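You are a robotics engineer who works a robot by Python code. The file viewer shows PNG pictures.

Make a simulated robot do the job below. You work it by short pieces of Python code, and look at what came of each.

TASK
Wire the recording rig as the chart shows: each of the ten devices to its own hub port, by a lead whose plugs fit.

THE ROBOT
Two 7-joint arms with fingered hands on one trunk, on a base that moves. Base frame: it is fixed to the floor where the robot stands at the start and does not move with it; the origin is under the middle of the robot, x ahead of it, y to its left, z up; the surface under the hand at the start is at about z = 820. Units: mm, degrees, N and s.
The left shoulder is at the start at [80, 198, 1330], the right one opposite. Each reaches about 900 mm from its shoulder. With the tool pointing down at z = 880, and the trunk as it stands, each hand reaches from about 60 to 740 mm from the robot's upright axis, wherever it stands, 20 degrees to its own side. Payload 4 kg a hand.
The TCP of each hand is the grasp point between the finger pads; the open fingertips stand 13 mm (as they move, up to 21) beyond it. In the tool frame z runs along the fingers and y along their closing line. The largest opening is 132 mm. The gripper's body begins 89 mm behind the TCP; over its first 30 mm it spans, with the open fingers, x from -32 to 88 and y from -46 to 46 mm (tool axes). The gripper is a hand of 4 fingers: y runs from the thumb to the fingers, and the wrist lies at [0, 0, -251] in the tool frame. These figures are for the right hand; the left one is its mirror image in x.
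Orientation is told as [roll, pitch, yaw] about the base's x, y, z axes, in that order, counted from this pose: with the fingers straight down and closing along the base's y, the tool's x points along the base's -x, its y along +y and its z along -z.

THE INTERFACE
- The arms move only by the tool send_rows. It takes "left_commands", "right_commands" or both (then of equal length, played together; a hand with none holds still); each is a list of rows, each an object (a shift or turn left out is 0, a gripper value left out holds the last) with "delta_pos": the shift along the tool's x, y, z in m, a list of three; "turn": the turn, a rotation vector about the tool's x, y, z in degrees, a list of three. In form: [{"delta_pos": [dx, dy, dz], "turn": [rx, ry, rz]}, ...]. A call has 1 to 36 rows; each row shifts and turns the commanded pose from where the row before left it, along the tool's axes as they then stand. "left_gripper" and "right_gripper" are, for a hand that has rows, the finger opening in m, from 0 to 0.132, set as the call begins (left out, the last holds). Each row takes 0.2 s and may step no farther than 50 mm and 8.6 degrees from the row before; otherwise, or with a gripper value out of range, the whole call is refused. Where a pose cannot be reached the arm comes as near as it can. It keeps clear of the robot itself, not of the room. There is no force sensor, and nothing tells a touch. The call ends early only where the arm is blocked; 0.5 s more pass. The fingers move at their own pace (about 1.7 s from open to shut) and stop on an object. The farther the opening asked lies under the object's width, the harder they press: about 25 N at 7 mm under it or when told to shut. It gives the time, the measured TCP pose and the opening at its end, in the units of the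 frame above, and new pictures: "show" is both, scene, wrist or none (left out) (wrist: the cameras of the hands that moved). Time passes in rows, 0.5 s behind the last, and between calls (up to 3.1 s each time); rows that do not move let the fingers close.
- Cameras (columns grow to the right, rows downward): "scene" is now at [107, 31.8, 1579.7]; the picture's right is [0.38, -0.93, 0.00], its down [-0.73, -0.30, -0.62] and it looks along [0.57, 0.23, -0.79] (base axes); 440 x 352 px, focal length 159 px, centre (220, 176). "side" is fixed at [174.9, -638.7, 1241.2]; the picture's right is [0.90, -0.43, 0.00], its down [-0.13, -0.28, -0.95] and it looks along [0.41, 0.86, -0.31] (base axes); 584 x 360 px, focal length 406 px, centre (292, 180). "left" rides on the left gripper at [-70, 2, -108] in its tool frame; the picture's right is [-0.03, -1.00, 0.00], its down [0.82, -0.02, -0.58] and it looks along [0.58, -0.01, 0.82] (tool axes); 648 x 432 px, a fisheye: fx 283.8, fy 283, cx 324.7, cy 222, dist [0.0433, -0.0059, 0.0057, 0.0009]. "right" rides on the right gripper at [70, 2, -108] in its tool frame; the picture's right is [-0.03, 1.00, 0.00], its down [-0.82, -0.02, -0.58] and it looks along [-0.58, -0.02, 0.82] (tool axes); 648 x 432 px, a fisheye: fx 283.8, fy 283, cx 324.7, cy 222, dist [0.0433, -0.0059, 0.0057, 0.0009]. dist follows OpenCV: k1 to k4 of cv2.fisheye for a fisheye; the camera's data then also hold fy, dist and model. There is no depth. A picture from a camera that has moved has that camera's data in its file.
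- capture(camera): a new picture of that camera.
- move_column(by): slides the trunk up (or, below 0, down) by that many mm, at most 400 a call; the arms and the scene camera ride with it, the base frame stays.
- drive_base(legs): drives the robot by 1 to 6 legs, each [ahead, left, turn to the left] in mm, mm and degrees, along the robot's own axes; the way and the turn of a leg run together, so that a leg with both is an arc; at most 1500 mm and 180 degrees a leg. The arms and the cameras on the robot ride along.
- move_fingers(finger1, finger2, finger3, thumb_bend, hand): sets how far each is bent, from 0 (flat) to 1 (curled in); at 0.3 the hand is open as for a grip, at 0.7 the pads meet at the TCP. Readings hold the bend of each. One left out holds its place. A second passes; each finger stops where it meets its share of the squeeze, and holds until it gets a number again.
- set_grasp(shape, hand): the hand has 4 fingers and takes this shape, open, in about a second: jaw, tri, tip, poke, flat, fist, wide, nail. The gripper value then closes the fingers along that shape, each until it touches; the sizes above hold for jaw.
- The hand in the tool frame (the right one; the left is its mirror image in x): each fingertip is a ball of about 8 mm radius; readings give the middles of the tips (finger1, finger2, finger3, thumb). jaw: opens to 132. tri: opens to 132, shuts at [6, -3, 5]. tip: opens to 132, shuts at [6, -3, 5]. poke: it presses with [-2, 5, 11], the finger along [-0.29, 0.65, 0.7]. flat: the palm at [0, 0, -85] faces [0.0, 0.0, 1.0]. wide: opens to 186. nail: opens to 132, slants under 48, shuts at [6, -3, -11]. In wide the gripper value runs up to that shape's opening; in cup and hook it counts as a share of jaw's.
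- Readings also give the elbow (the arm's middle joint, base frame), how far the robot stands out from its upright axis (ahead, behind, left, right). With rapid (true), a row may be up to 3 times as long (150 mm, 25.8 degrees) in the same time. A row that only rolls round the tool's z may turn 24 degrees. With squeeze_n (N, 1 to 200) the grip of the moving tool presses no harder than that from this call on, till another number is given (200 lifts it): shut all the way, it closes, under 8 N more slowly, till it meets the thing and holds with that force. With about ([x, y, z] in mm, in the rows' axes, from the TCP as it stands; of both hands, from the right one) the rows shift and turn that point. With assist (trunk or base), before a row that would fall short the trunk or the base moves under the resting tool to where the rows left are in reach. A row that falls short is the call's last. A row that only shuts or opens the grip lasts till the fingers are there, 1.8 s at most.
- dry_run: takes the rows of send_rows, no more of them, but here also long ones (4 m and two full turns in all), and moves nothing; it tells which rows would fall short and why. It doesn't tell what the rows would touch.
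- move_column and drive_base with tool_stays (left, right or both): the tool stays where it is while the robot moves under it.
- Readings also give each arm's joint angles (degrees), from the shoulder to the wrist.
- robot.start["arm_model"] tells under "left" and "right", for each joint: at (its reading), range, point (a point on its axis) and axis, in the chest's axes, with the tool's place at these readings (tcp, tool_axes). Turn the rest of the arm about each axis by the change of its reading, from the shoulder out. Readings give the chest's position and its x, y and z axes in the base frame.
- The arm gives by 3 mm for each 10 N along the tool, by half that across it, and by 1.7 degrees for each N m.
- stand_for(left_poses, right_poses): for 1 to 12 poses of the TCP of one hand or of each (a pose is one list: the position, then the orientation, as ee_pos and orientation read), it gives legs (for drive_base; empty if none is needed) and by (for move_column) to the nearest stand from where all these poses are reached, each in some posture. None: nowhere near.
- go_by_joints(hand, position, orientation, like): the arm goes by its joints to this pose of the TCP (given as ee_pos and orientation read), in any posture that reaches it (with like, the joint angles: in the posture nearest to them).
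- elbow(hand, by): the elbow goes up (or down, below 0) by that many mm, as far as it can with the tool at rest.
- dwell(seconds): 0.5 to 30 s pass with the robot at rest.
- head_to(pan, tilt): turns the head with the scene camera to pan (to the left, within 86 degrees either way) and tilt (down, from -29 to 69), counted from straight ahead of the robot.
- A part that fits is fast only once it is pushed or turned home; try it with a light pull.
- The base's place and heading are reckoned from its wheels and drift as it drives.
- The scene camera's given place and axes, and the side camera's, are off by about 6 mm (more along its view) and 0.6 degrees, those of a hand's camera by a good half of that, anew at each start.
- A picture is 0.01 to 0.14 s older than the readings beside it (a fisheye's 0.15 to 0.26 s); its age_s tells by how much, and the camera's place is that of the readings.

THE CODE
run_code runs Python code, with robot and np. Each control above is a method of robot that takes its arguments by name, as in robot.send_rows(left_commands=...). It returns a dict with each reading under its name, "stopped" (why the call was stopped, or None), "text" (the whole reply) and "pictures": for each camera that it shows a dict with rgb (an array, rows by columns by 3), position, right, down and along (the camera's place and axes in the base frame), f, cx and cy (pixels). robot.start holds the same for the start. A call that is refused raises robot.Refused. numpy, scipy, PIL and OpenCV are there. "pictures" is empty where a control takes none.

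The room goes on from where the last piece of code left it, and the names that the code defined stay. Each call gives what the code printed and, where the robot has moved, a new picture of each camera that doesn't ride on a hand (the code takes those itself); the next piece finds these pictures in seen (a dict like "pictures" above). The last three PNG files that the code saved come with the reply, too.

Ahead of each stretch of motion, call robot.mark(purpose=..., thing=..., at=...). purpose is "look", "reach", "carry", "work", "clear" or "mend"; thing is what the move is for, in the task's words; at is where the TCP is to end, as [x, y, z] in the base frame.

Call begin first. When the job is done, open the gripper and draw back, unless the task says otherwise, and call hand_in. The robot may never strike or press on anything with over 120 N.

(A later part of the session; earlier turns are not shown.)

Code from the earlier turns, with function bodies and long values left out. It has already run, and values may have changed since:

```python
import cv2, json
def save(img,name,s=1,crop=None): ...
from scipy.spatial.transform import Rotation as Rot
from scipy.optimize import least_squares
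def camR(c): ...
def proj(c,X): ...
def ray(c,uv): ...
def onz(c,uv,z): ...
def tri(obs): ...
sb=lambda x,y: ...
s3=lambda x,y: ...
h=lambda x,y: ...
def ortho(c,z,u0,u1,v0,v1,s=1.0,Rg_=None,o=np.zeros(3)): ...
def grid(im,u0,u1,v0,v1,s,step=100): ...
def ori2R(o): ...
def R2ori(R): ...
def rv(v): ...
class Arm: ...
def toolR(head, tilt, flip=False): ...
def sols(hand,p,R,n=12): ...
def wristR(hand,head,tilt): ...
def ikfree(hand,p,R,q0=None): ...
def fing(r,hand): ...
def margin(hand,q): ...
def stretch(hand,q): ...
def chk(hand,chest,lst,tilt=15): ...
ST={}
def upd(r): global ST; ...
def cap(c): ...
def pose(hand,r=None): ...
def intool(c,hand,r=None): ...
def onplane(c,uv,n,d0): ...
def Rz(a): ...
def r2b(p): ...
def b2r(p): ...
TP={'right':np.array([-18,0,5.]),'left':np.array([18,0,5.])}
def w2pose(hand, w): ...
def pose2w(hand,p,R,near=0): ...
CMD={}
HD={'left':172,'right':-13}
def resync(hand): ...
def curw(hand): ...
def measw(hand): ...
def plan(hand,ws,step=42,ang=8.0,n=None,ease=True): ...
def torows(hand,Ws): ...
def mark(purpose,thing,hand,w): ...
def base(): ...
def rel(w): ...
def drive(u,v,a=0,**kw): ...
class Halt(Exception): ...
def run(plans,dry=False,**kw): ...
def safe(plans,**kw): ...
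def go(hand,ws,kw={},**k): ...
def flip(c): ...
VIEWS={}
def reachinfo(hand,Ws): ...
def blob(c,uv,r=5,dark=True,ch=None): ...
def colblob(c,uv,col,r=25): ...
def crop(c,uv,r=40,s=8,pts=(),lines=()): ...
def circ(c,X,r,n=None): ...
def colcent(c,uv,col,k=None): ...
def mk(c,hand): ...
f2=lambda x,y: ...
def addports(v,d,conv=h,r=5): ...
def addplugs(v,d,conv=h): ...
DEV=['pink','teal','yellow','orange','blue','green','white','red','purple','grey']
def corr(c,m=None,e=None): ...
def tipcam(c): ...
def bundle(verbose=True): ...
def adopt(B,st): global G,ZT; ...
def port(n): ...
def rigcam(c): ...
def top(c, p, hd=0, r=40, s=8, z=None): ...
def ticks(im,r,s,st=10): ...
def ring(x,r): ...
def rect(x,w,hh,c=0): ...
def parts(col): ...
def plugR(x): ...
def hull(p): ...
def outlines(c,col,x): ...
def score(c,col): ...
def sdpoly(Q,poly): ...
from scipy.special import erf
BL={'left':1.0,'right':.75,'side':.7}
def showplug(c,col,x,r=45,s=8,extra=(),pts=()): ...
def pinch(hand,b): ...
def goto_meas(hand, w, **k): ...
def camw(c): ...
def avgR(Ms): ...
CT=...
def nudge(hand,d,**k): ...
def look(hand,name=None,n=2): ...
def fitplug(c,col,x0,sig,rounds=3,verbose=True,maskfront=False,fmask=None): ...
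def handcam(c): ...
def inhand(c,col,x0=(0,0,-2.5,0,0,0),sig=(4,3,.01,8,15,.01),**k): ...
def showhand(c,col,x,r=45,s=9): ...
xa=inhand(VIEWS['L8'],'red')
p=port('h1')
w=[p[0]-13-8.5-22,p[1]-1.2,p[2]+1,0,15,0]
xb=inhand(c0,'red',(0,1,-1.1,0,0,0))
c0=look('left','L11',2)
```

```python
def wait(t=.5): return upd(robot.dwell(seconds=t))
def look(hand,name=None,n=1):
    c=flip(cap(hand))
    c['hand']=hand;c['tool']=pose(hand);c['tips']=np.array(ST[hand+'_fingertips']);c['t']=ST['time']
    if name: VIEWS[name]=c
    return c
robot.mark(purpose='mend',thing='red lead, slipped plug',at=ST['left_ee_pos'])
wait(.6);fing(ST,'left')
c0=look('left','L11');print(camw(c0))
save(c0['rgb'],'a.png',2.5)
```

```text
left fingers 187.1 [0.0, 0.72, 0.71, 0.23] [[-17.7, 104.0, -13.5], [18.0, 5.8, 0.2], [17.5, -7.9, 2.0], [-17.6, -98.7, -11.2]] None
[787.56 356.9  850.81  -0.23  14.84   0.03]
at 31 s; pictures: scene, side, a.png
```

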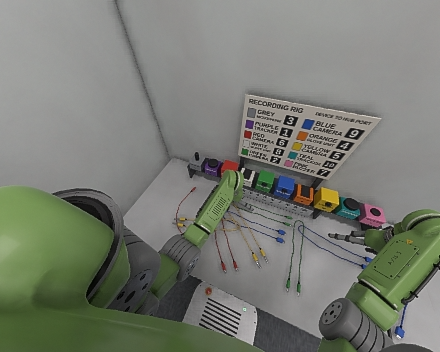

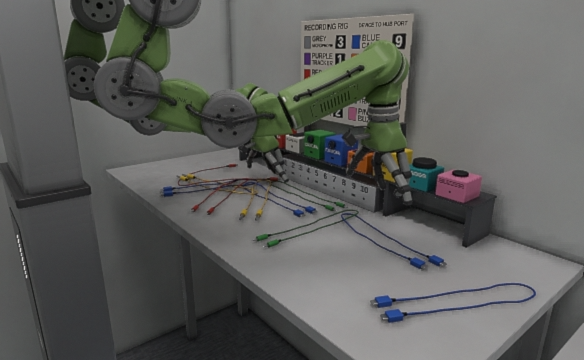

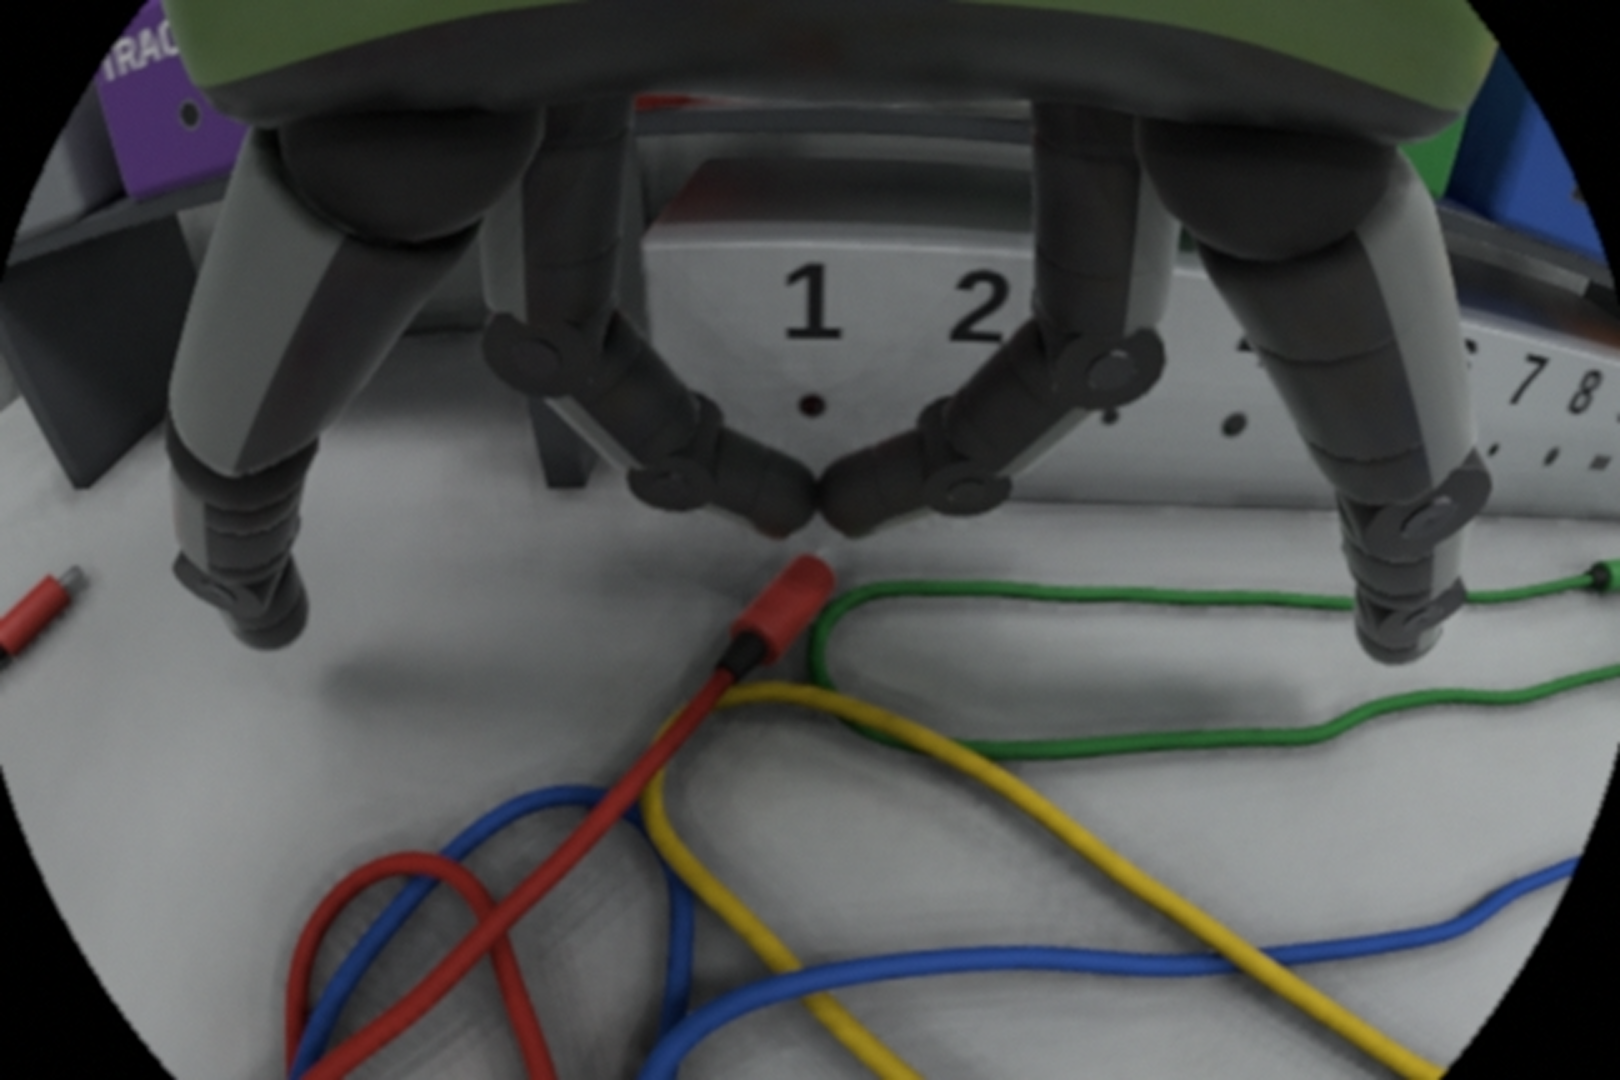

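```python
def run(plans,dry=False,settle=1,**kw):
    n=len(next(iter(plans.values())));r=None
    if dry:
        st=int(np.ceil(n/36));idx=np.unique(np.r_[np.arange(st-1,n,st),n-1])[-36:]
        return robot.dry_run(**{hd+'_commands':torows(hd,W[idx]) for hd,W in plans.items()})['text'].split('\nleft fingertips')[0].split('\nright fingertips')[0]
    plans={hd:np.vstack([W]+[W[-1:]]*settle) for hd,W in plans.items()};n+=settle;k=int(np.ceil(n/36))
    for idx in np.array_split(np.arange(n),k):
        r=upd(robot.send_rows(**{hd+'_commands':torows(hd,W[idx]) for hd,W in plans.items()},**kw))
        extra=[l for l in r['text'].split('\n') if l.split(':')[0] not in robot.start and 'allow a turn' not in l]
        if extra: print(extra)
        bad=r['stopped'] or any('short' in l for l in extra)
        for hd,W in plans.items():
            CMD[hd]=w2pose(hd,W[idx[-1]]);HD[hd]=W[idx[-1]][3]
            if bad: resync(hd);HD[hd]=curw(hd)[3]
        if bad: print({hd:(curw(hd),ST[hd+'_joint angles']) for hd in plans});raise Halt()
    for hd in plans: print(hd,'t',ST['time'],'w',measw(hd),'err',measw(hd)-curw(hd),'q',np.round(ST[hd+'_joint angles']).astype(int))
    return r
c=rigcam(VIEWS['L11']);p=onz(c,(783/2.5,607/2.5),826)[0]
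XP=fitplug(c,'red',[p[0],p[1],826,-35,0,0],[5,5,.01,20,4,.01])
w=[XP[0]-8,XP[1]+5,875,XP[3],15,0]
mark('mend','red lead, slipped plug','left',w)
go('left',[w],kw=dict(settle=0))
r=upd(robot.set_grasp(shape='nail',hand='left'));fing(r,'left')
run({'left':np.array([w])},left_gripper=0.022);fing(ST,'left')
wait(.6);fing(ST,'left')
c0=look('left','L12');save(c0['rgb'],'a.png',2.5)
```

```text
plug [783.07 364.54 826.   -27.72  -2.61   0.  ] +- [0.06 0.04 0.01 0.19 0.29 0.01] rms 0.09
left t 32.0 w [774.   367.2  876.1  -27.96  14.9    0.  ] err [-1.07 -2.34  1.1  -0.25 -0.1   0.  ] q [ -3 -23  68  59 151 110  30]
left nail 131.3 [0.29, 0.31, 0.31, 0.31] [[-18.2, 75.0, 5.4], [18.8, 70.8, 5.1], [17.7, -72.1, 5.8], [-17.4, -75.3, 6.4]] None
left t 35.8 w [773.99 367.12 875.66 -27.89  14.8   -0.1 ] err [-1.08 -2.41  0.66 -0.17 -0.2  -0.1 ] q [ -3 -23  68  59 151 110  30]
left nail 20.7 [0.69, 0.69, 0.69, 0.53] [[-18.0, 17.7, -11.2], [17.9, 17.2, -10.9], [18.3, -19.5, -11.4], [-18.6, -18.2, -11.2]] None
left nail 21.1 [0.69, 0.69, 0.69, 0.53] [[-18.1, 18.8, -11.4], [17.9, 17.2, -10.9], [18.3, -19.5, -11.4], [-18.6, -18.2, -11.2]] None
at 36 s; pictures: scene, side, a.png
```

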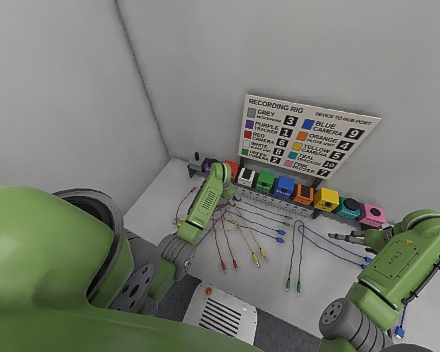

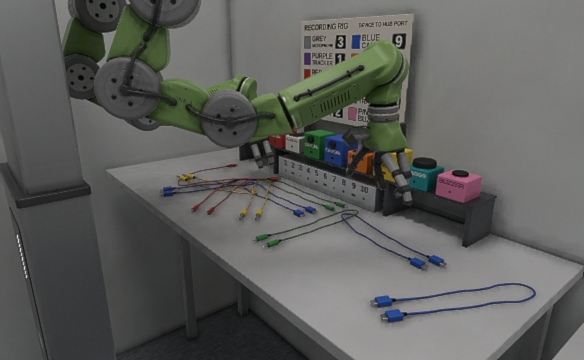

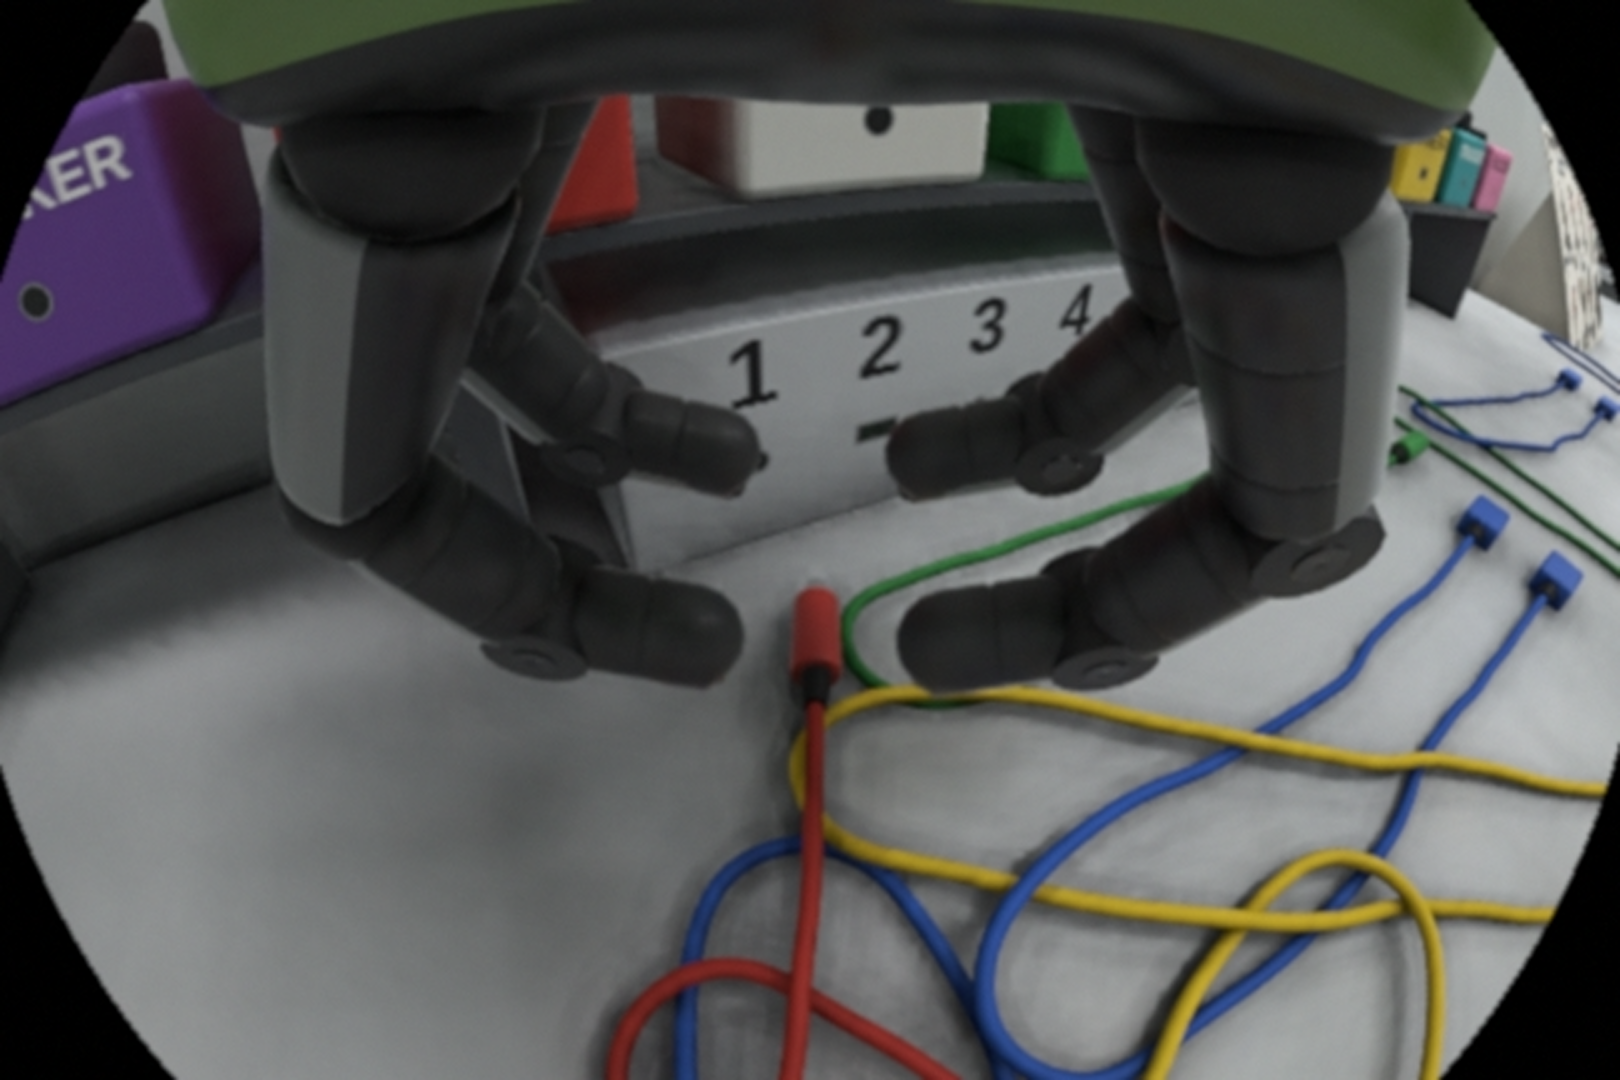

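```python
robot.mark(purpose='mend',thing='red lead, slipped plug',at=w2pose('left',[783,364,827,-28,15,0])[0].round().tolist())
r=upd(robot.move_fingers(finger1=0,thumb_bend=0,finger2=0.64,finger3=0.64,hand='left'));fing(r,'left')
c0=look('left','L13');c=rigcam(c0);print(camw(c0))
XP=fitplug(c,'red',XP,[5,5,.01,20,4,.01])
save(c0['rgb'],'a.png',2);save(ticks(top(c,XP,XP[3],50,8),50,8),'b.png')
```

```text
left fingers 128.3 [0.43, 0.72, 0.71, 0.0] [[-18.1, 53.1, -2.7], [18.3, 9.1, -2.0], [17.8, -9.1, -1.9], [-17.8, -89.2, -5.4]] None
[775.07 367.29 873.71 -27.72  14.74  -0.04]
plug [782.08 364.38 826.   -26.4   -3.78   0.  ] +- [0.08 0.05 0.01 0.17 0.35 0.01] rms 0.1
at 38 s; pictures: scene, side, a.png, b.png
```

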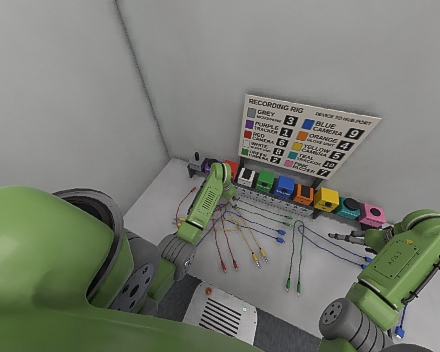

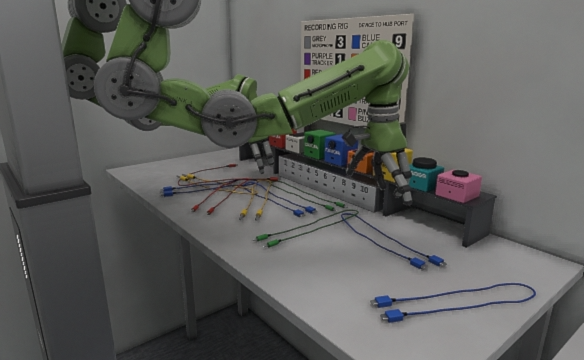

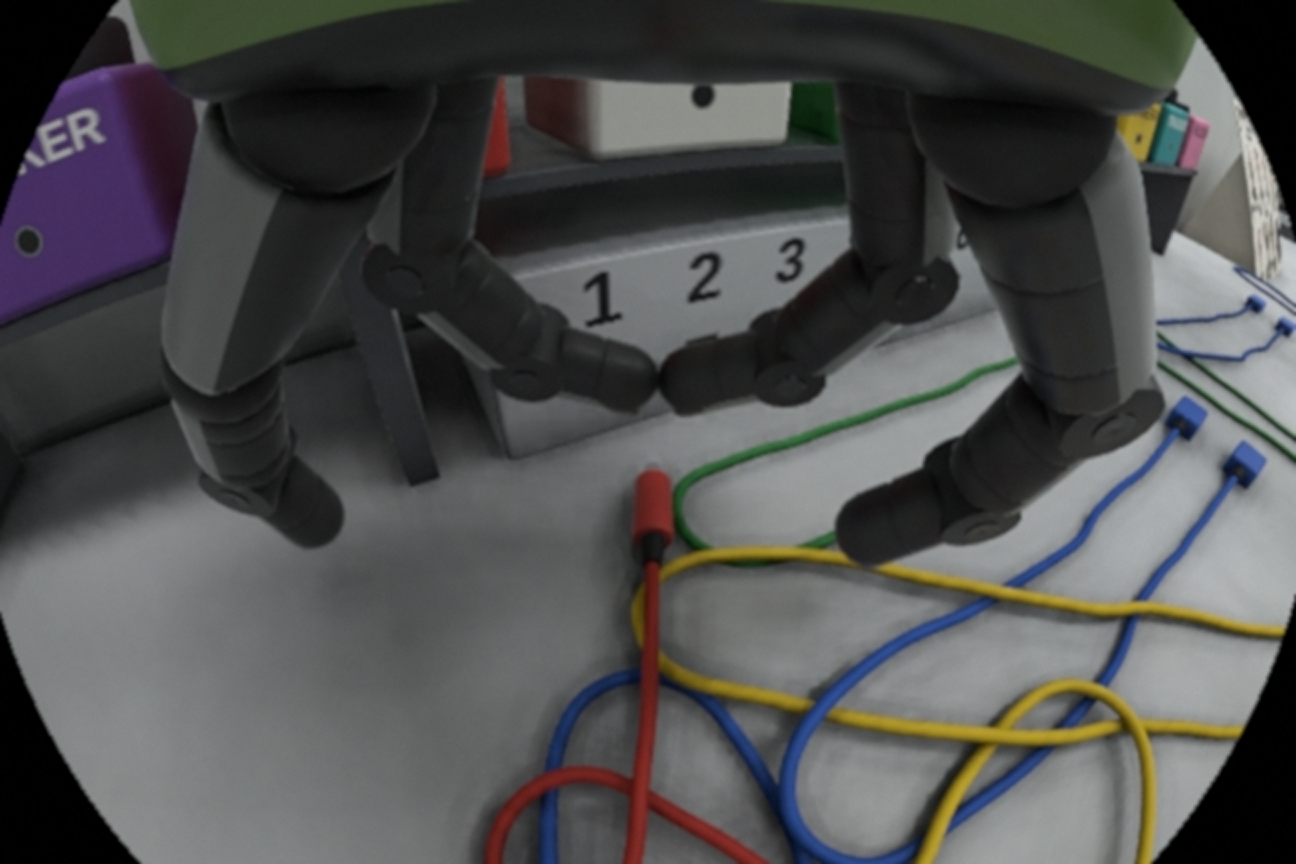

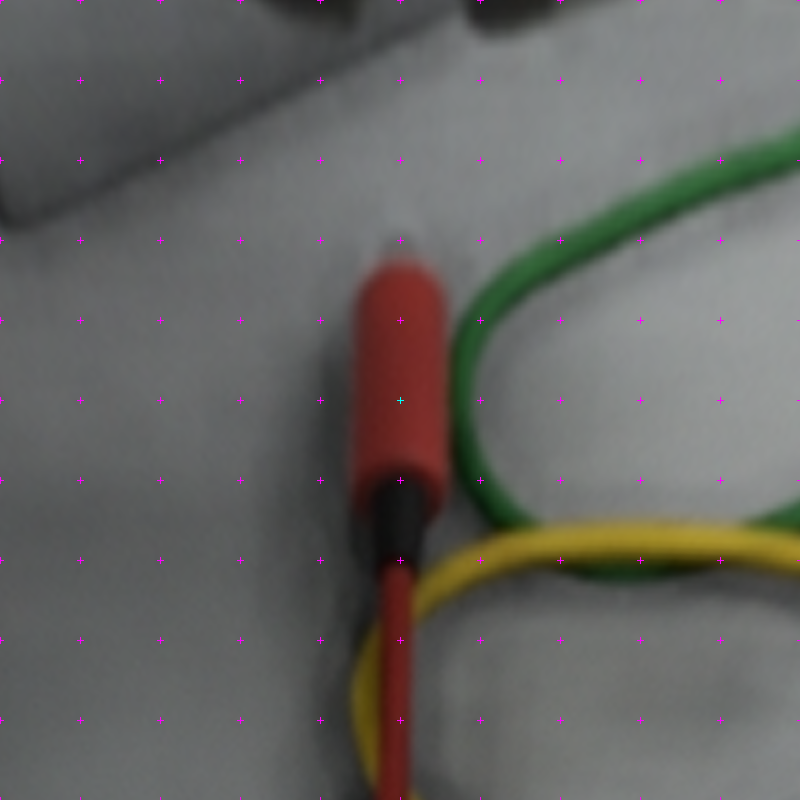

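```python
def aim(hand,w,c):
    # commanded pose that brings the measured pose (by picture c) to w
    w=np.array(list(w)+[0]*(6-len(w)),float);e=(camw(c)+measw(hand))/2-curw(hand);e[3:]=0;return w-e
w=aim('left',[XP[0],XP[1],850,XP[3],15],c0)
go('left',[w],step=7,kw=dict(settle=2));fing(ST,'left')
c0=look('left','L14');c=rigcam(c0);print(camw(c0))
XP=fitplug(c,'red',XP,[5,5,.01,20,4,.01])
save(c0['rgb'],'a.png',2)
```

```text
left t 39.6 w [781.82 363.78 849.8  -26.61  14.9   -0.19] err [-0.8  -2.93 -0.52 -0.22 -0.1  -0.19] q [ -4 -20  64  57 153 105  34]
left fingers 171.2 [0.23, 0.65, 0.64, 0.18] [[-17.7, 82.0, -3.3], [18.0, 16.7, 4.7], [17.7, -16.3, 5.1], [-17.7, -104.1, -13.8]] None
[784.3  364.77 848.91 -26.56  14.94  -0.14]
plug [783.7  363.89 826.   -26.7   -4.19  -0.  ] +- [0.07 0.04 0.01 0.14 0.27 0.01] rms 0.108
at 40 s; pictures: scene, side, a.png
```

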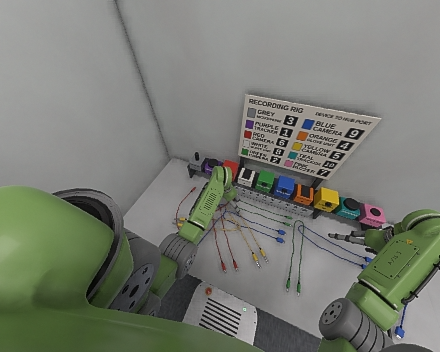

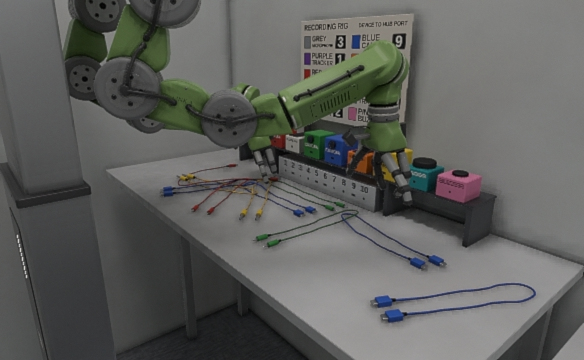

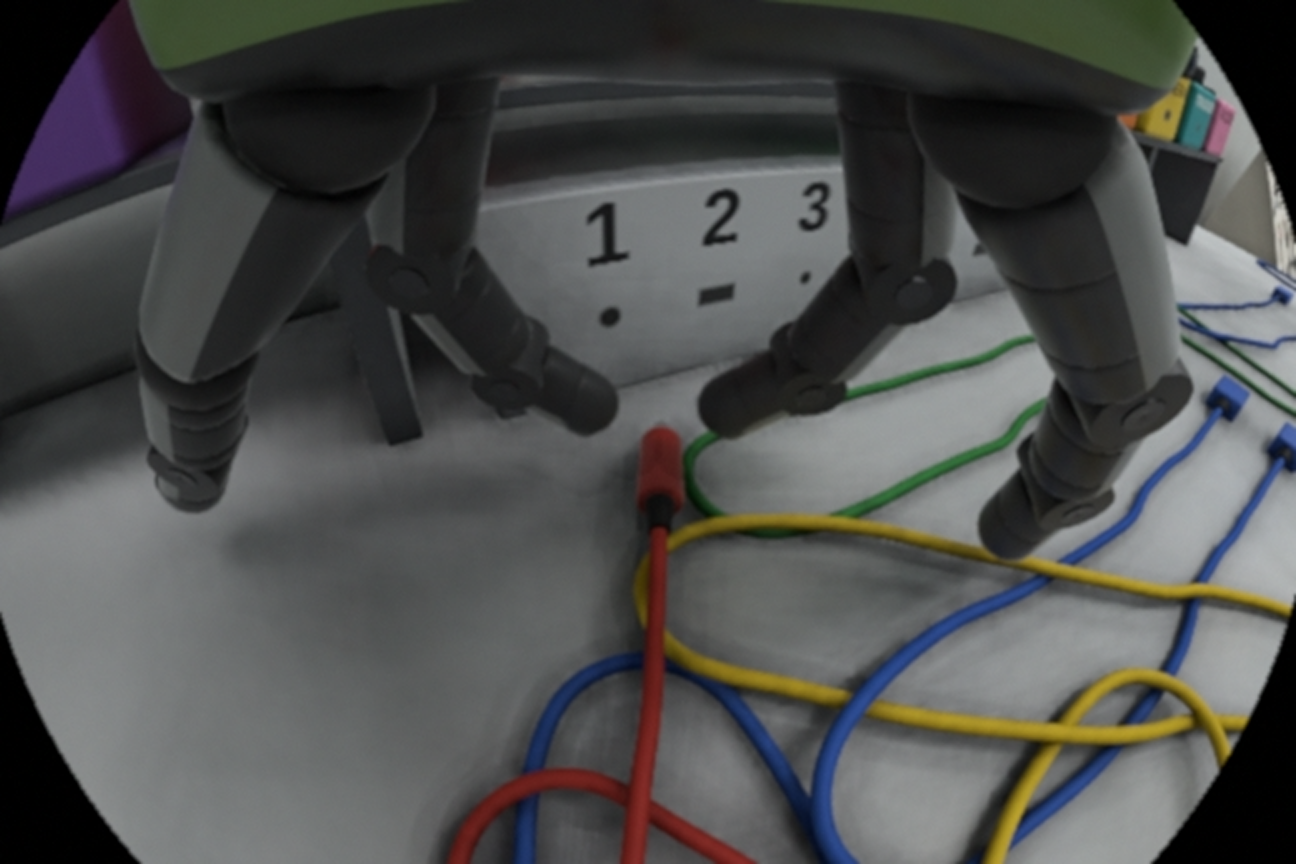

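```python
w=curw('left');w[:3]+=[.3,-1.2,0];w[2]=826.5;w[3]=-26.5
go('left',[w],step=6,kw=dict(settle=1));fing(ST,'left')
ca=look('left','L15');print(camw(ca))
pinch('left',0.70)
cb=look('left','L16');print(camw(cb))
inhand(ca,'red');xa=inhand(cb,'red')
save(np.hstack([crop(c_,(330,205),60,7) for c_ in [ca,cb]]),'a.png');save(np.hstack([crop(VIEWS[v],(330,205),60,7) for v in ['L7','L8']]),'b.png')
```

```text
left t 41.3 w [781.94 365.11 830.66 -26.56  15.4    0.  ] err [-0.98 -0.41  4.16 -0.06  0.4   0.  ] q [ -4 -19  60  57 155 101  36]
left fingers 188.9 [0.0, 0.64, 0.65, 0.28] [[-18.9, 104.8, -12.8], [18.2, 17.9, 5.2], [17.7, -16.3, 5.1], [-18.8, -100.2, -10.6]] None
[783.52 363.47 831.08 -26.66  15.18   0.01]
left fingers 191.4 [0.0, 0.66, 0.67, 0.23] [[-18.9, 104.8, -12.8], [18.3, 13.5, 7.1], [17.8, -11.8, 6.2], [-18.1, -102.9, -11.5]] None
[784.86 363.26 831.01 -26.73  15.59  -0.07]
plug [-1.45 -1.1  -2.5   0.17 -4.23 -0.  ] +- [0.07 0.03 0.01 0.12 0.22 0.01] rms 0.094
plug [-4.75 -0.8  -2.5  -0.11 -4.82 -0.  ] +- [0.07 0.06 0.01 0.21 0.22 0.01] rms 0.105
at 42 s; pictures: scene, side, a.png, b.png
```

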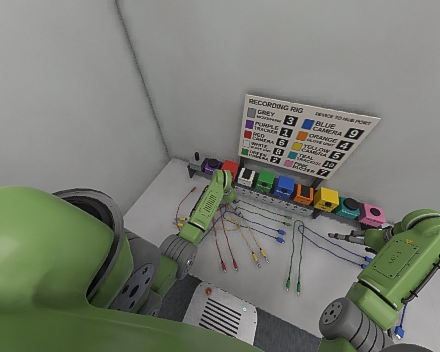

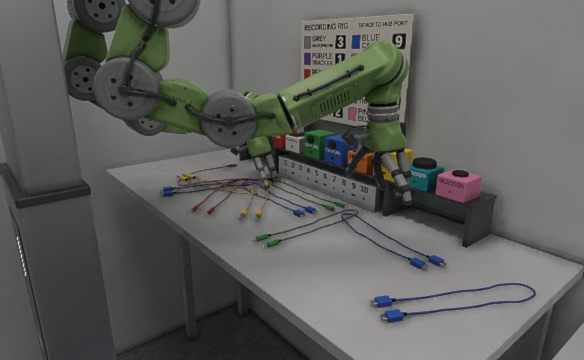

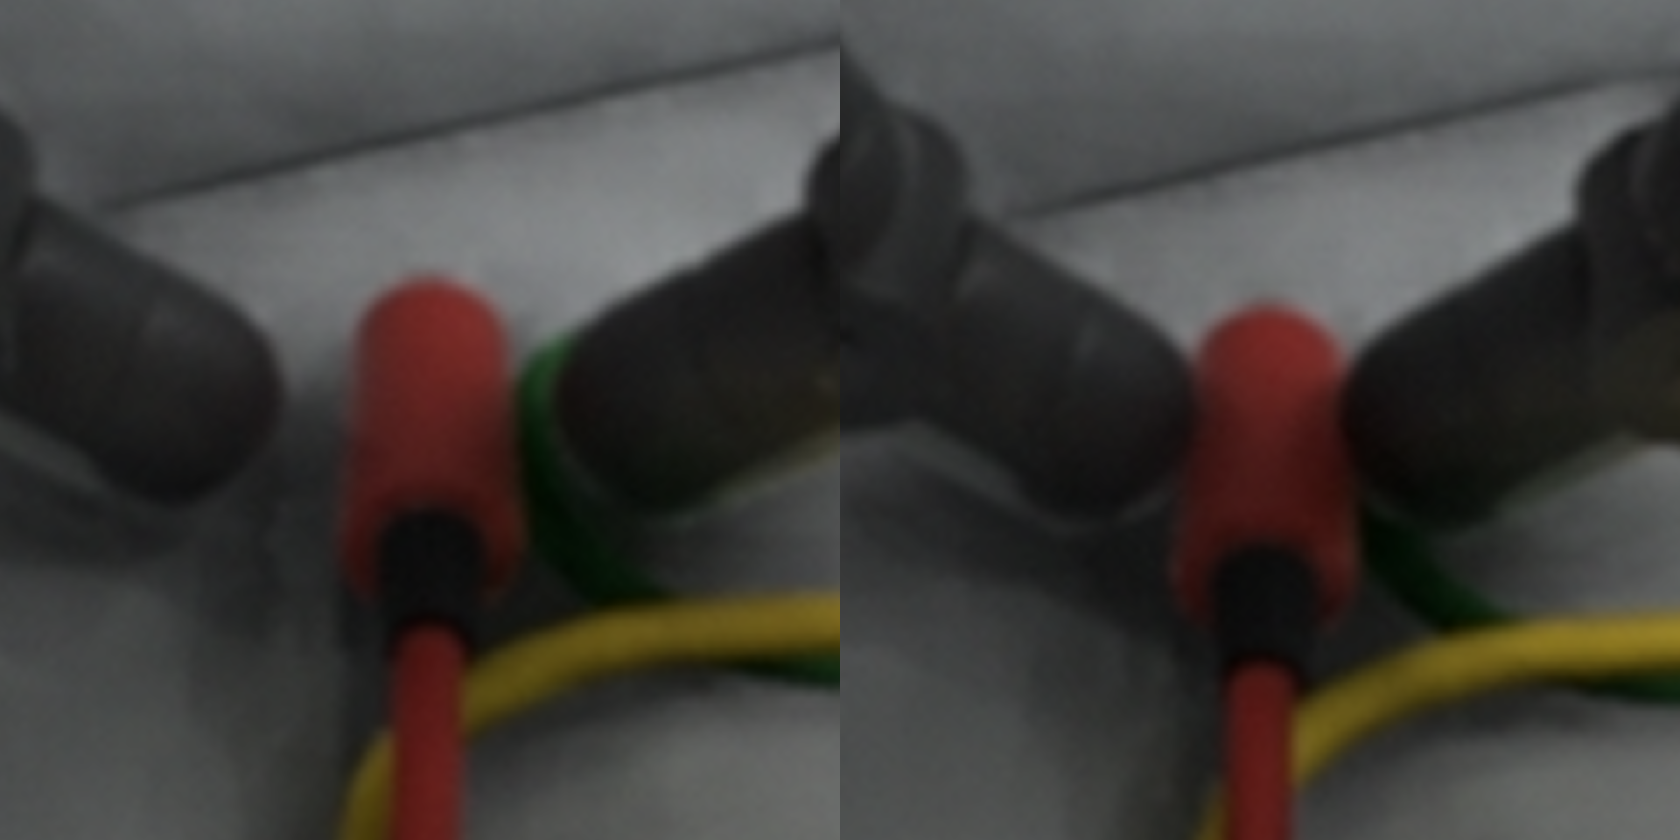

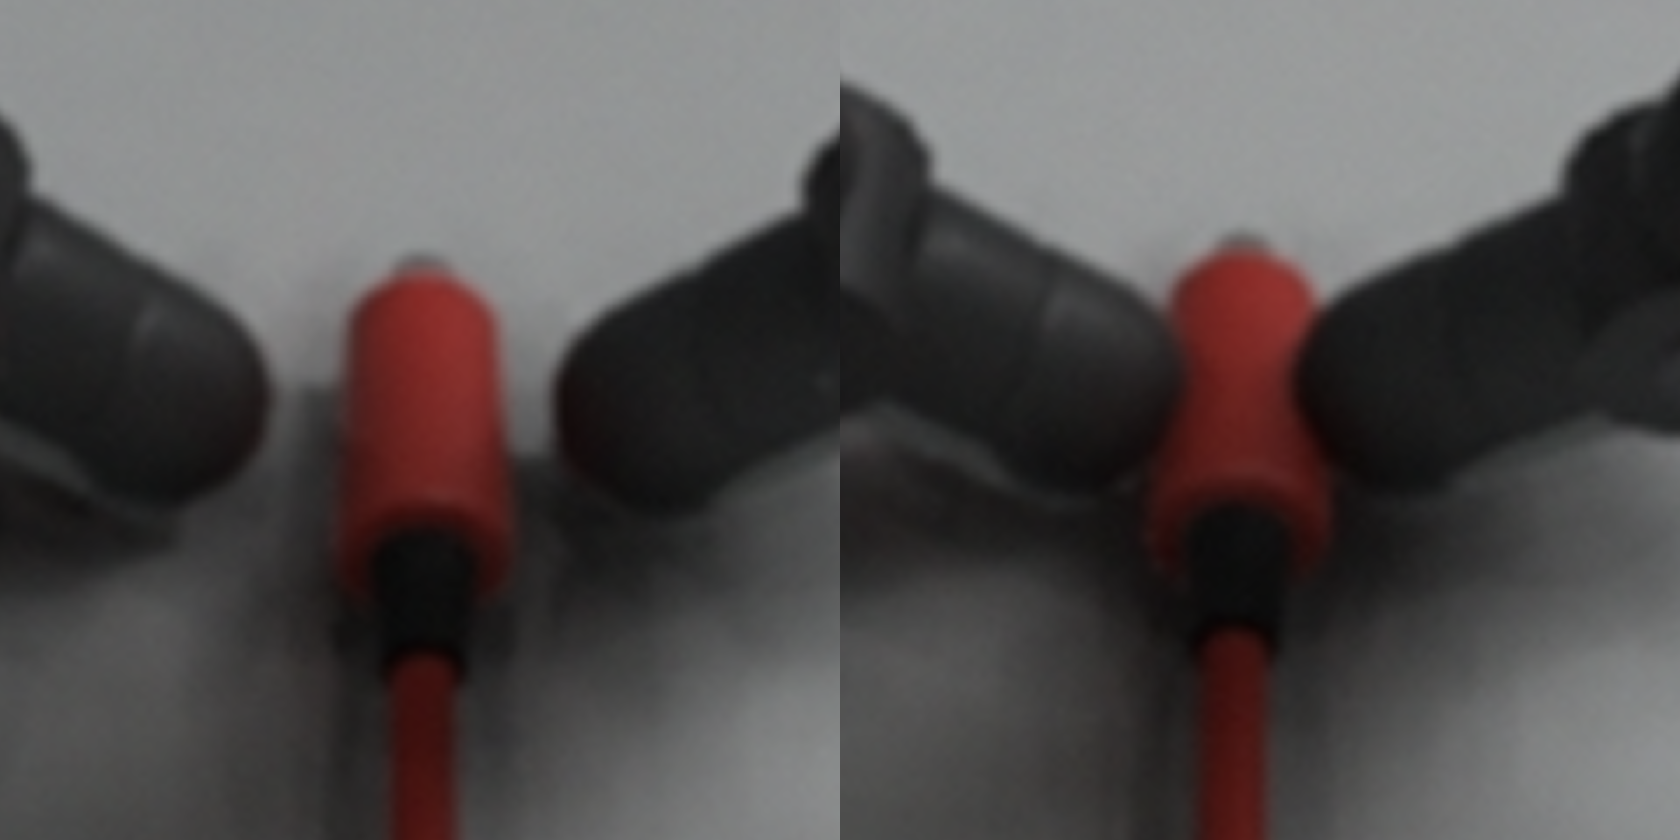

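```python
w=curw('left');w[2]=851;w[0]-=3
mark('carry','red lead to hub port 1','left',w)
go('left',[w],step=5,kw=dict(settle=2));fing(ST,'left')
c0=look('left','L17');print(camw(c0));xb=inhand(c0,'red',(-2,-1,-3.5,0,-3,0));inhand(c0,'red',xb,sig=(4,3,4,8,15,.01))
save(showhand(c0,'red',xb),'a.png');save(c0['rgb'],'b.png',2)
```

```text
left t 43.9 w [779.39 364.38 850.3  -26.59  14.9   -0.1 ] err [-0.53 -1.13 -0.7  -0.09 -0.1  -0.1 ] q [ -4 -21  64  58 153 106  34]
left fingers 191.4 [0.0, 0.63, 0.66, 0.21] [[-18.9, 104.8, -12.8], [18.4, 17.4, 9.6], [18.1, -12.8, 9.1], [-18.1, -102.9, -11.5]] None
[779.47 364.89 850.42 -26.67  14.9   -0.16]
code30:16: RuntimeWarning: divide by zero encountered in divide
  Q=Q[k];a=((s_-bg)/(pk-bg))[k].clip(0,.7)
code30:16: RuntimeWarning: invalid value encountered in divide
  Q=Q[k];a=((s_-bg)/(pk-bg))[k].clip(0,.7)
Traceback (most recent call last):
  File "code38", line 5, in <module>
    c0=look('left','L17');print(camw(c0));xb=inhand(c0,'red',(-2,-1,-3.5,0,-3,0));inhand(c0,'red',xb,sig=(4,3,4,8,15,.01))
                                             ~~~~~~^^^^^^^^^^^^^^^^^^^^^^^^^^^^^^
  File "code30", line 36, in inhand
    d=handcam(c);return fitplug(d,col,x0,sig,fmask=d['fm'],**k)
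                        ~~~~~~~^^^^^^^^^^^^^^^^^^^^^^^^^^^^^^^^
  File "code30", line 27, in fitplug
    sol=least_squares(res,x,jac=jac,max_nfev=15);x=sol.x
ValueError: Residuals are not finite in the initial point.
at 44 s; pictures: scene, side
```

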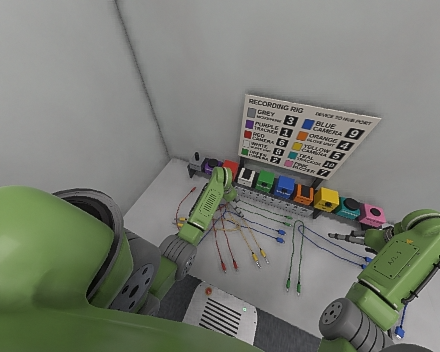

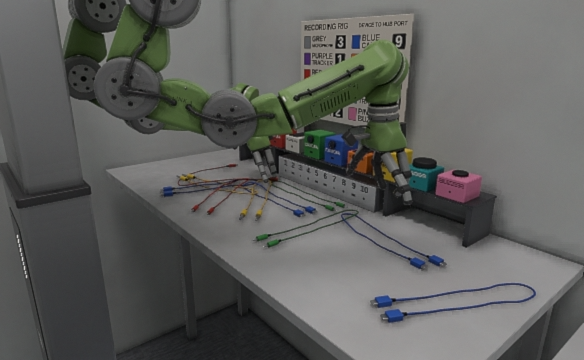

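```python
save(c0['rgb'],'b.png',4,(170,110,490,330))
```

```text
at 44 s; pictures: b.png
```

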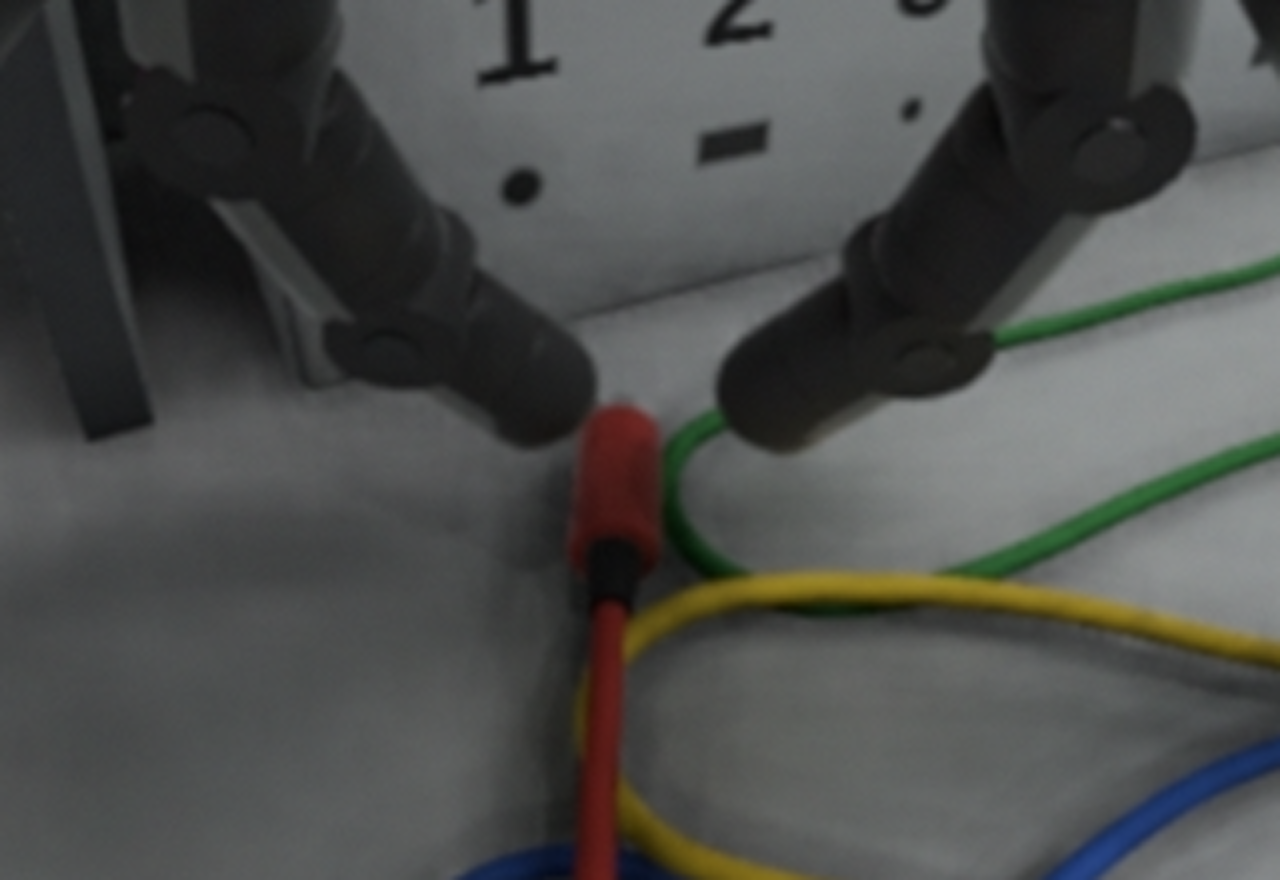

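```python
PORTS=['h%d'%i for i in range(1,11)]+DEV
KIND={'h1':'red','h2':'blue','h3':'green','h4':'yellow','h5':'blue','h6':'blue','h7':'green','h8':'yellow','h9':'blue','h10':'red','pink':'green','teal':'red','yellow':'blue','orange':'yellow','blue':'blue','green':'blue','white':'yellow','red':'blue','purple':'red','grey':'green'}
def portshape(n,g=0):
    k=KIND[n]
    if k=='blue': return port(n)+rect(0,6.6+g,2.9+g)[[0,2,6,4]]
    return port(n)+ring(0,{'red':3.2,'green':2.2,'yellow':3.7}[k]+g)
def camat(c,w):
    # the hand camera in the rig frame if the pinch is at w
    hand=c['hand'];R=Rz(w[3])@Rot.from_euler('x',w[5],degrees=True).as_matrix()@wristR(hand,0,w[4]);d=dict(c)
    d['position']=np.array(w[:3])+R@(CT[hand][0]-TP[hand]);d['right'],d['down'],d['along']=(R@CT[hand][1]).T;return corr(d)
def findport(d,n,rad=7):
    g=d['rgb'].astype(float).max(2) if n in DEV and n not in('white','grey') else d['rgb'].astype(float).mean(2)
    uv=proj(d,port(n))[0]
    if not(rad+12<uv[0]<636-rad and rad+12<uv[1]<420-rad) or np.hypot(uv[0]-d['cx'],uv[1]-d['cy'])>315: return None
    poly=hull(proj(d,portshape(n)));lo=np.floor(poly.min(0)-rad-4).astype(int).clip(0);hi=np.minimum(np.ceil(poly.max(0)+rad+4).astype(int),[648,432])
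    Y,X=np.mgrid[lo[1]:hi[1],lo[0]:hi[0]];Q=np.c_[X.ravel(),Y.ravel()]+.5;gv=g[Y,X].ravel();bl=BL[d['hand']]
    def cost(s,full=False):
        sd=sdpoly(Q-s,poly);k=sd<3.5;m=.5-.5*erf(sd[k]/bl/1.414);A=np.c_[m,np.ones(k.sum())];co=np.linalg.lstsq(A,gv[k],rcond=None)[0];r=gv[k]-A@co
        return (r.var()/(gv[k].var()+1e-6) if co[0]<0 else 2.),co
    S_=[(a,b) for a in range(-rad,rad+1) for b in range(-rad,rad+1)];s=np.array(S_[int(np.argmin([cost(np.array(s))[0] for s in S_]))],float)
    k=sdpoly(Q-s,poly)<3
    def res(x): return gv[k]-(x[2]*(.5-.5*erf((sdpoly(Q[k]-x[:2],poly)-x[4])/bl/1.414))+x[3]+(Q[k]-uv)@x[5:7])
    co=cost(s)[1];sol=least_squares(res,np.r_[s,co,0,0,0]);q=sol.fun.var()/gv[k].var()
    if q>.08 or sol.x[2]>-.2*sol.x[3] or abs(sol.x[4])>1.2: return None
    return uv+sol.x[:2],q,sol.x[4]
def locate(c,w0=None,sig=(2.5,2.5,2.5,.25,.25,.25),skip=(),rad=7,extra=(),verbose=True):
    w0=camw(c) if w0 is None else np.array(w0,float);d=camat(c,w0);ob={}
    for n in PORTS:
        if n in skip: continue
        f_=findport(d,n,rad)
        if f_: ob[n]=f_[0]
    X=np.array([port(n) for n in ob]+[e[0] for e in extra]);U=np.array(list(ob.values())+[e[1] for e in extra])
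    res=lambda w:np.r_[((proj(camat(c,w),X)-U)/.2).ravel(),(w-w0)/sig]
    sol=least_squares(res,w0,loss='soft_l1',f_scale=2);sd=np.sqrt(np.diag(np.linalg.inv(sol.jac.T@sol.jac)))
    e=sol.fun[:-6].reshape(-1,2)*.2
    if verbose: print('loc',sol.x,'+-',sd,'vs read',sol.x-w0,{n:ee.round(1).tolist() for n,ee in zip(ob,e)})
    c['ob']=ob;return sol.x
for v in ['L11','L12','L13','L14','L15','L16','L17']: print(v,end=' ');locate(VIEWS[v])
```

```text
L11 loc [789.21 357.24 851.34  -0.71  14.78  -0.12] +- [0.18 0.12 0.18 0.05 0.19 0.03] vs read [ 1.64  0.34  0.53 -0.48 -0.06 -0.15] {'h1': [-0.0, 0.0], 'h4': [-0.0, -0.0], 'h7': [-0.0, 0.0], 'h8': [0.1, 0.0], 'purple': [0.0, 0.0]}
L12 loc [774.03 366.88 874.99 -27.8   14.8   -0.11] +- [1.63 2.43 1.5  0.21 0.24 0.22] vs read [-1.04 -0.39  1.27 -0.08  0.06 -0.06] {'yellow': [0.0, -0.0]}
L13 loc [774.89 368.43 875.94 -27.96  14.79   0.03] +- [1.32 0.62 1.05 0.17 0.23 0.16] vs read [-0.18  1.14  2.23 -0.24  0.05  0.07] {'h2': [-0.0, -0.0], 'yellow': [0.0, 0.0]}
L14 loc [784.72 365.26 849.96 -27.01  15.12  -0.19] +- [0.58 0.27 0.38 0.11 0.23 0.14] vs read [ 0.42  0.48  1.05 -0.45  0.18 -0.05] {'h1': [0.0, -0.0], 'h2': [0.0, 0.0], 'h3': [-0.1, -0.1], 'yellow': [0.1, 0.0]}
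L15 loc [784.56 364.35 830.21 -26.64  15.17  -0.  ] +- [0.63 0.26 0.35 0.22 0.23 0.17] vs read [ 1.04  0.88 -0.86  0.02 -0.   -0.01] {'h1': [0.0, -0.0], 'h2': [-0.0, 0.0], 'h3': [0.0, -0.0]}
L16 loc [785.8  364.37 831.87 -26.77  15.55   0.02] +- [0.63 0.26 0.35 0.22 0.23 0.18] vs read [ 0.94  1.11  0.86 -0.04 -0.04  0.09] {'h1': [-0.0, -0.1], 'h2': [-0.0, 0.0], 'h3': [0.0, 0.0]}
L17 loc [781.19 363.6  850.2  -27.05  15.06  -0.26] +- [0.59 0.26 0.39 0.11 0.23 0.14] vs read [ 1.72 -1.29 -0.21 -0.38  0.16 -0.1 ] {'h1': [0.1, -0.1], 'h2': [-0.0, 0.1], 'h3': [-0.1, -0.0], 'yellow': [0.1, -0.0]}
at 44 s; pictures: none, as the robot has not moved
```

```python
WL={v:locate(VIEWS[v],verbose=False) for v in ['L11','L14','L15','L16','L17']}
def face(c,v0,v1,z0,z1,s=6,u=None):
    u=G[1] if u is None else u
    V,Z=np.meshgrid(v1-(np.arange(int((v1-v0)*s))+.5)/s,z1-(np.arange(int((z1-z0)*s))+.5)/s);p=proj(c,np.c_[np.full(V.size,u),V.ravel(),Z.ravel()]).astype(np.float32)
    return cv2.remap(c['rgb'],p[:,0].reshape(V.shape)-.5,p[:,1].reshape(V.shape)-.5,cv2.INTER_CUBIC)
for v,rg in [('L11',(230,280)),('L14',(335,350)),('L17',(330,345)),('L15',(340,370))]:
    im=face(camat(VIEWS[v],WL[v]),*rg,815,830,10).mean((1,2));print(v,'edge z',830-(np.argmin(cv2.GaussianBlur(im,(0,0),2)[20:-20])+20.5)/10, 830-(np.argmax(np.gradient(im)[20:-20])+20.5)/10)
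# rays to the plug
rays=[]
for v in ['L11','L14','L15']:
    d=camat(VIEWS[v],WL[v]);x=fitplug(d,'red',[784,364,828,-27,-3,0],[5,5,.01,20,4,.01]);x2=fitplug(d,'red',x,[5,5,5,20,4,.01]);rays.append((d,proj(d,x[:3])[0]))
print(tri(rays))
# finger profile in the tool frame
ims=[]
for v in ['L12','L14','L17','L9']:
    c=VIEWS[v];d=dict(c);d['position']=CT['left'][0];d['right'],d['down'],d['along']=CT['left'][1].T;d=corr(d)
    Y,Z=np.meshgrid(np.arange(-70,70,1/6),np.arange(-45,25,1/6));p=proj(d,np.c_[np.full(Y.size,18),Y.ravel(),Z.ravel()]).astype(np.float32)
    im=cv2.remap(c['rgb'],p[:,0].reshape(Y.shape)-.5,p[:,1].reshape(Y.shape)-.5,cv2.INTER_CUBIC);im=(255*(im/255.)**.6).astype(np.uint8)
    for t in c['tips'][1:3]: cv2.circle(im,(int((t[1]+70)*6),int((t[2]+45)*6)),48,(0,255,0),1)
    ims.append(im)
save(np.vstack([np.hstack(ims[:2]),np.hstack(ims[2:])]),'a.png')
```

```text
L11 edge z 823.35 822.15
L14 edge z 823.65 822.45
L17 edge z 823.55 822.45
L15 edge z 823.15 822.15
plug [783.29 364.81 828.   -27.64  -3.66   0.  ] +- [0.06 0.04 0.01 0.18 0.28 0.01] rms 0.086
plug [780.56 364.76 830.76 -26.63  -5.47   0.  ] +- [0.45 0.04 0.46 0.23 0.4  0.01] rms 0.089
plug [783.26 364.82 828.   -27.13  -4.54  -0.  ] +- [0.07 0.04 0.01 0.13 0.27 0.01] rms 0.105
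plug [779.59 366.8  831.87 -27.05  -6.8   -0.  ] +- [0.4  0.22 0.43 0.13 0.34 0.01] rms 0.108
plug [782.44 364.18 828.   -26.48  -4.22  -0.  ] +- [0.07 0.04 0.01 0.12 0.21 0.01] rms 0.092
plug [778.98 366.   830.99 -26.46  -6.04  -0.  ] +- [0.36 0.19 0.31 0.11 0.27 0.01] rms 0.093
(array([782.57, 364.72, 828.45]), [array([0.11, 0.41]), array([0.76, 0.17]), array([-1.08, -0.57])])
at 44 s; pictures: a.png
```

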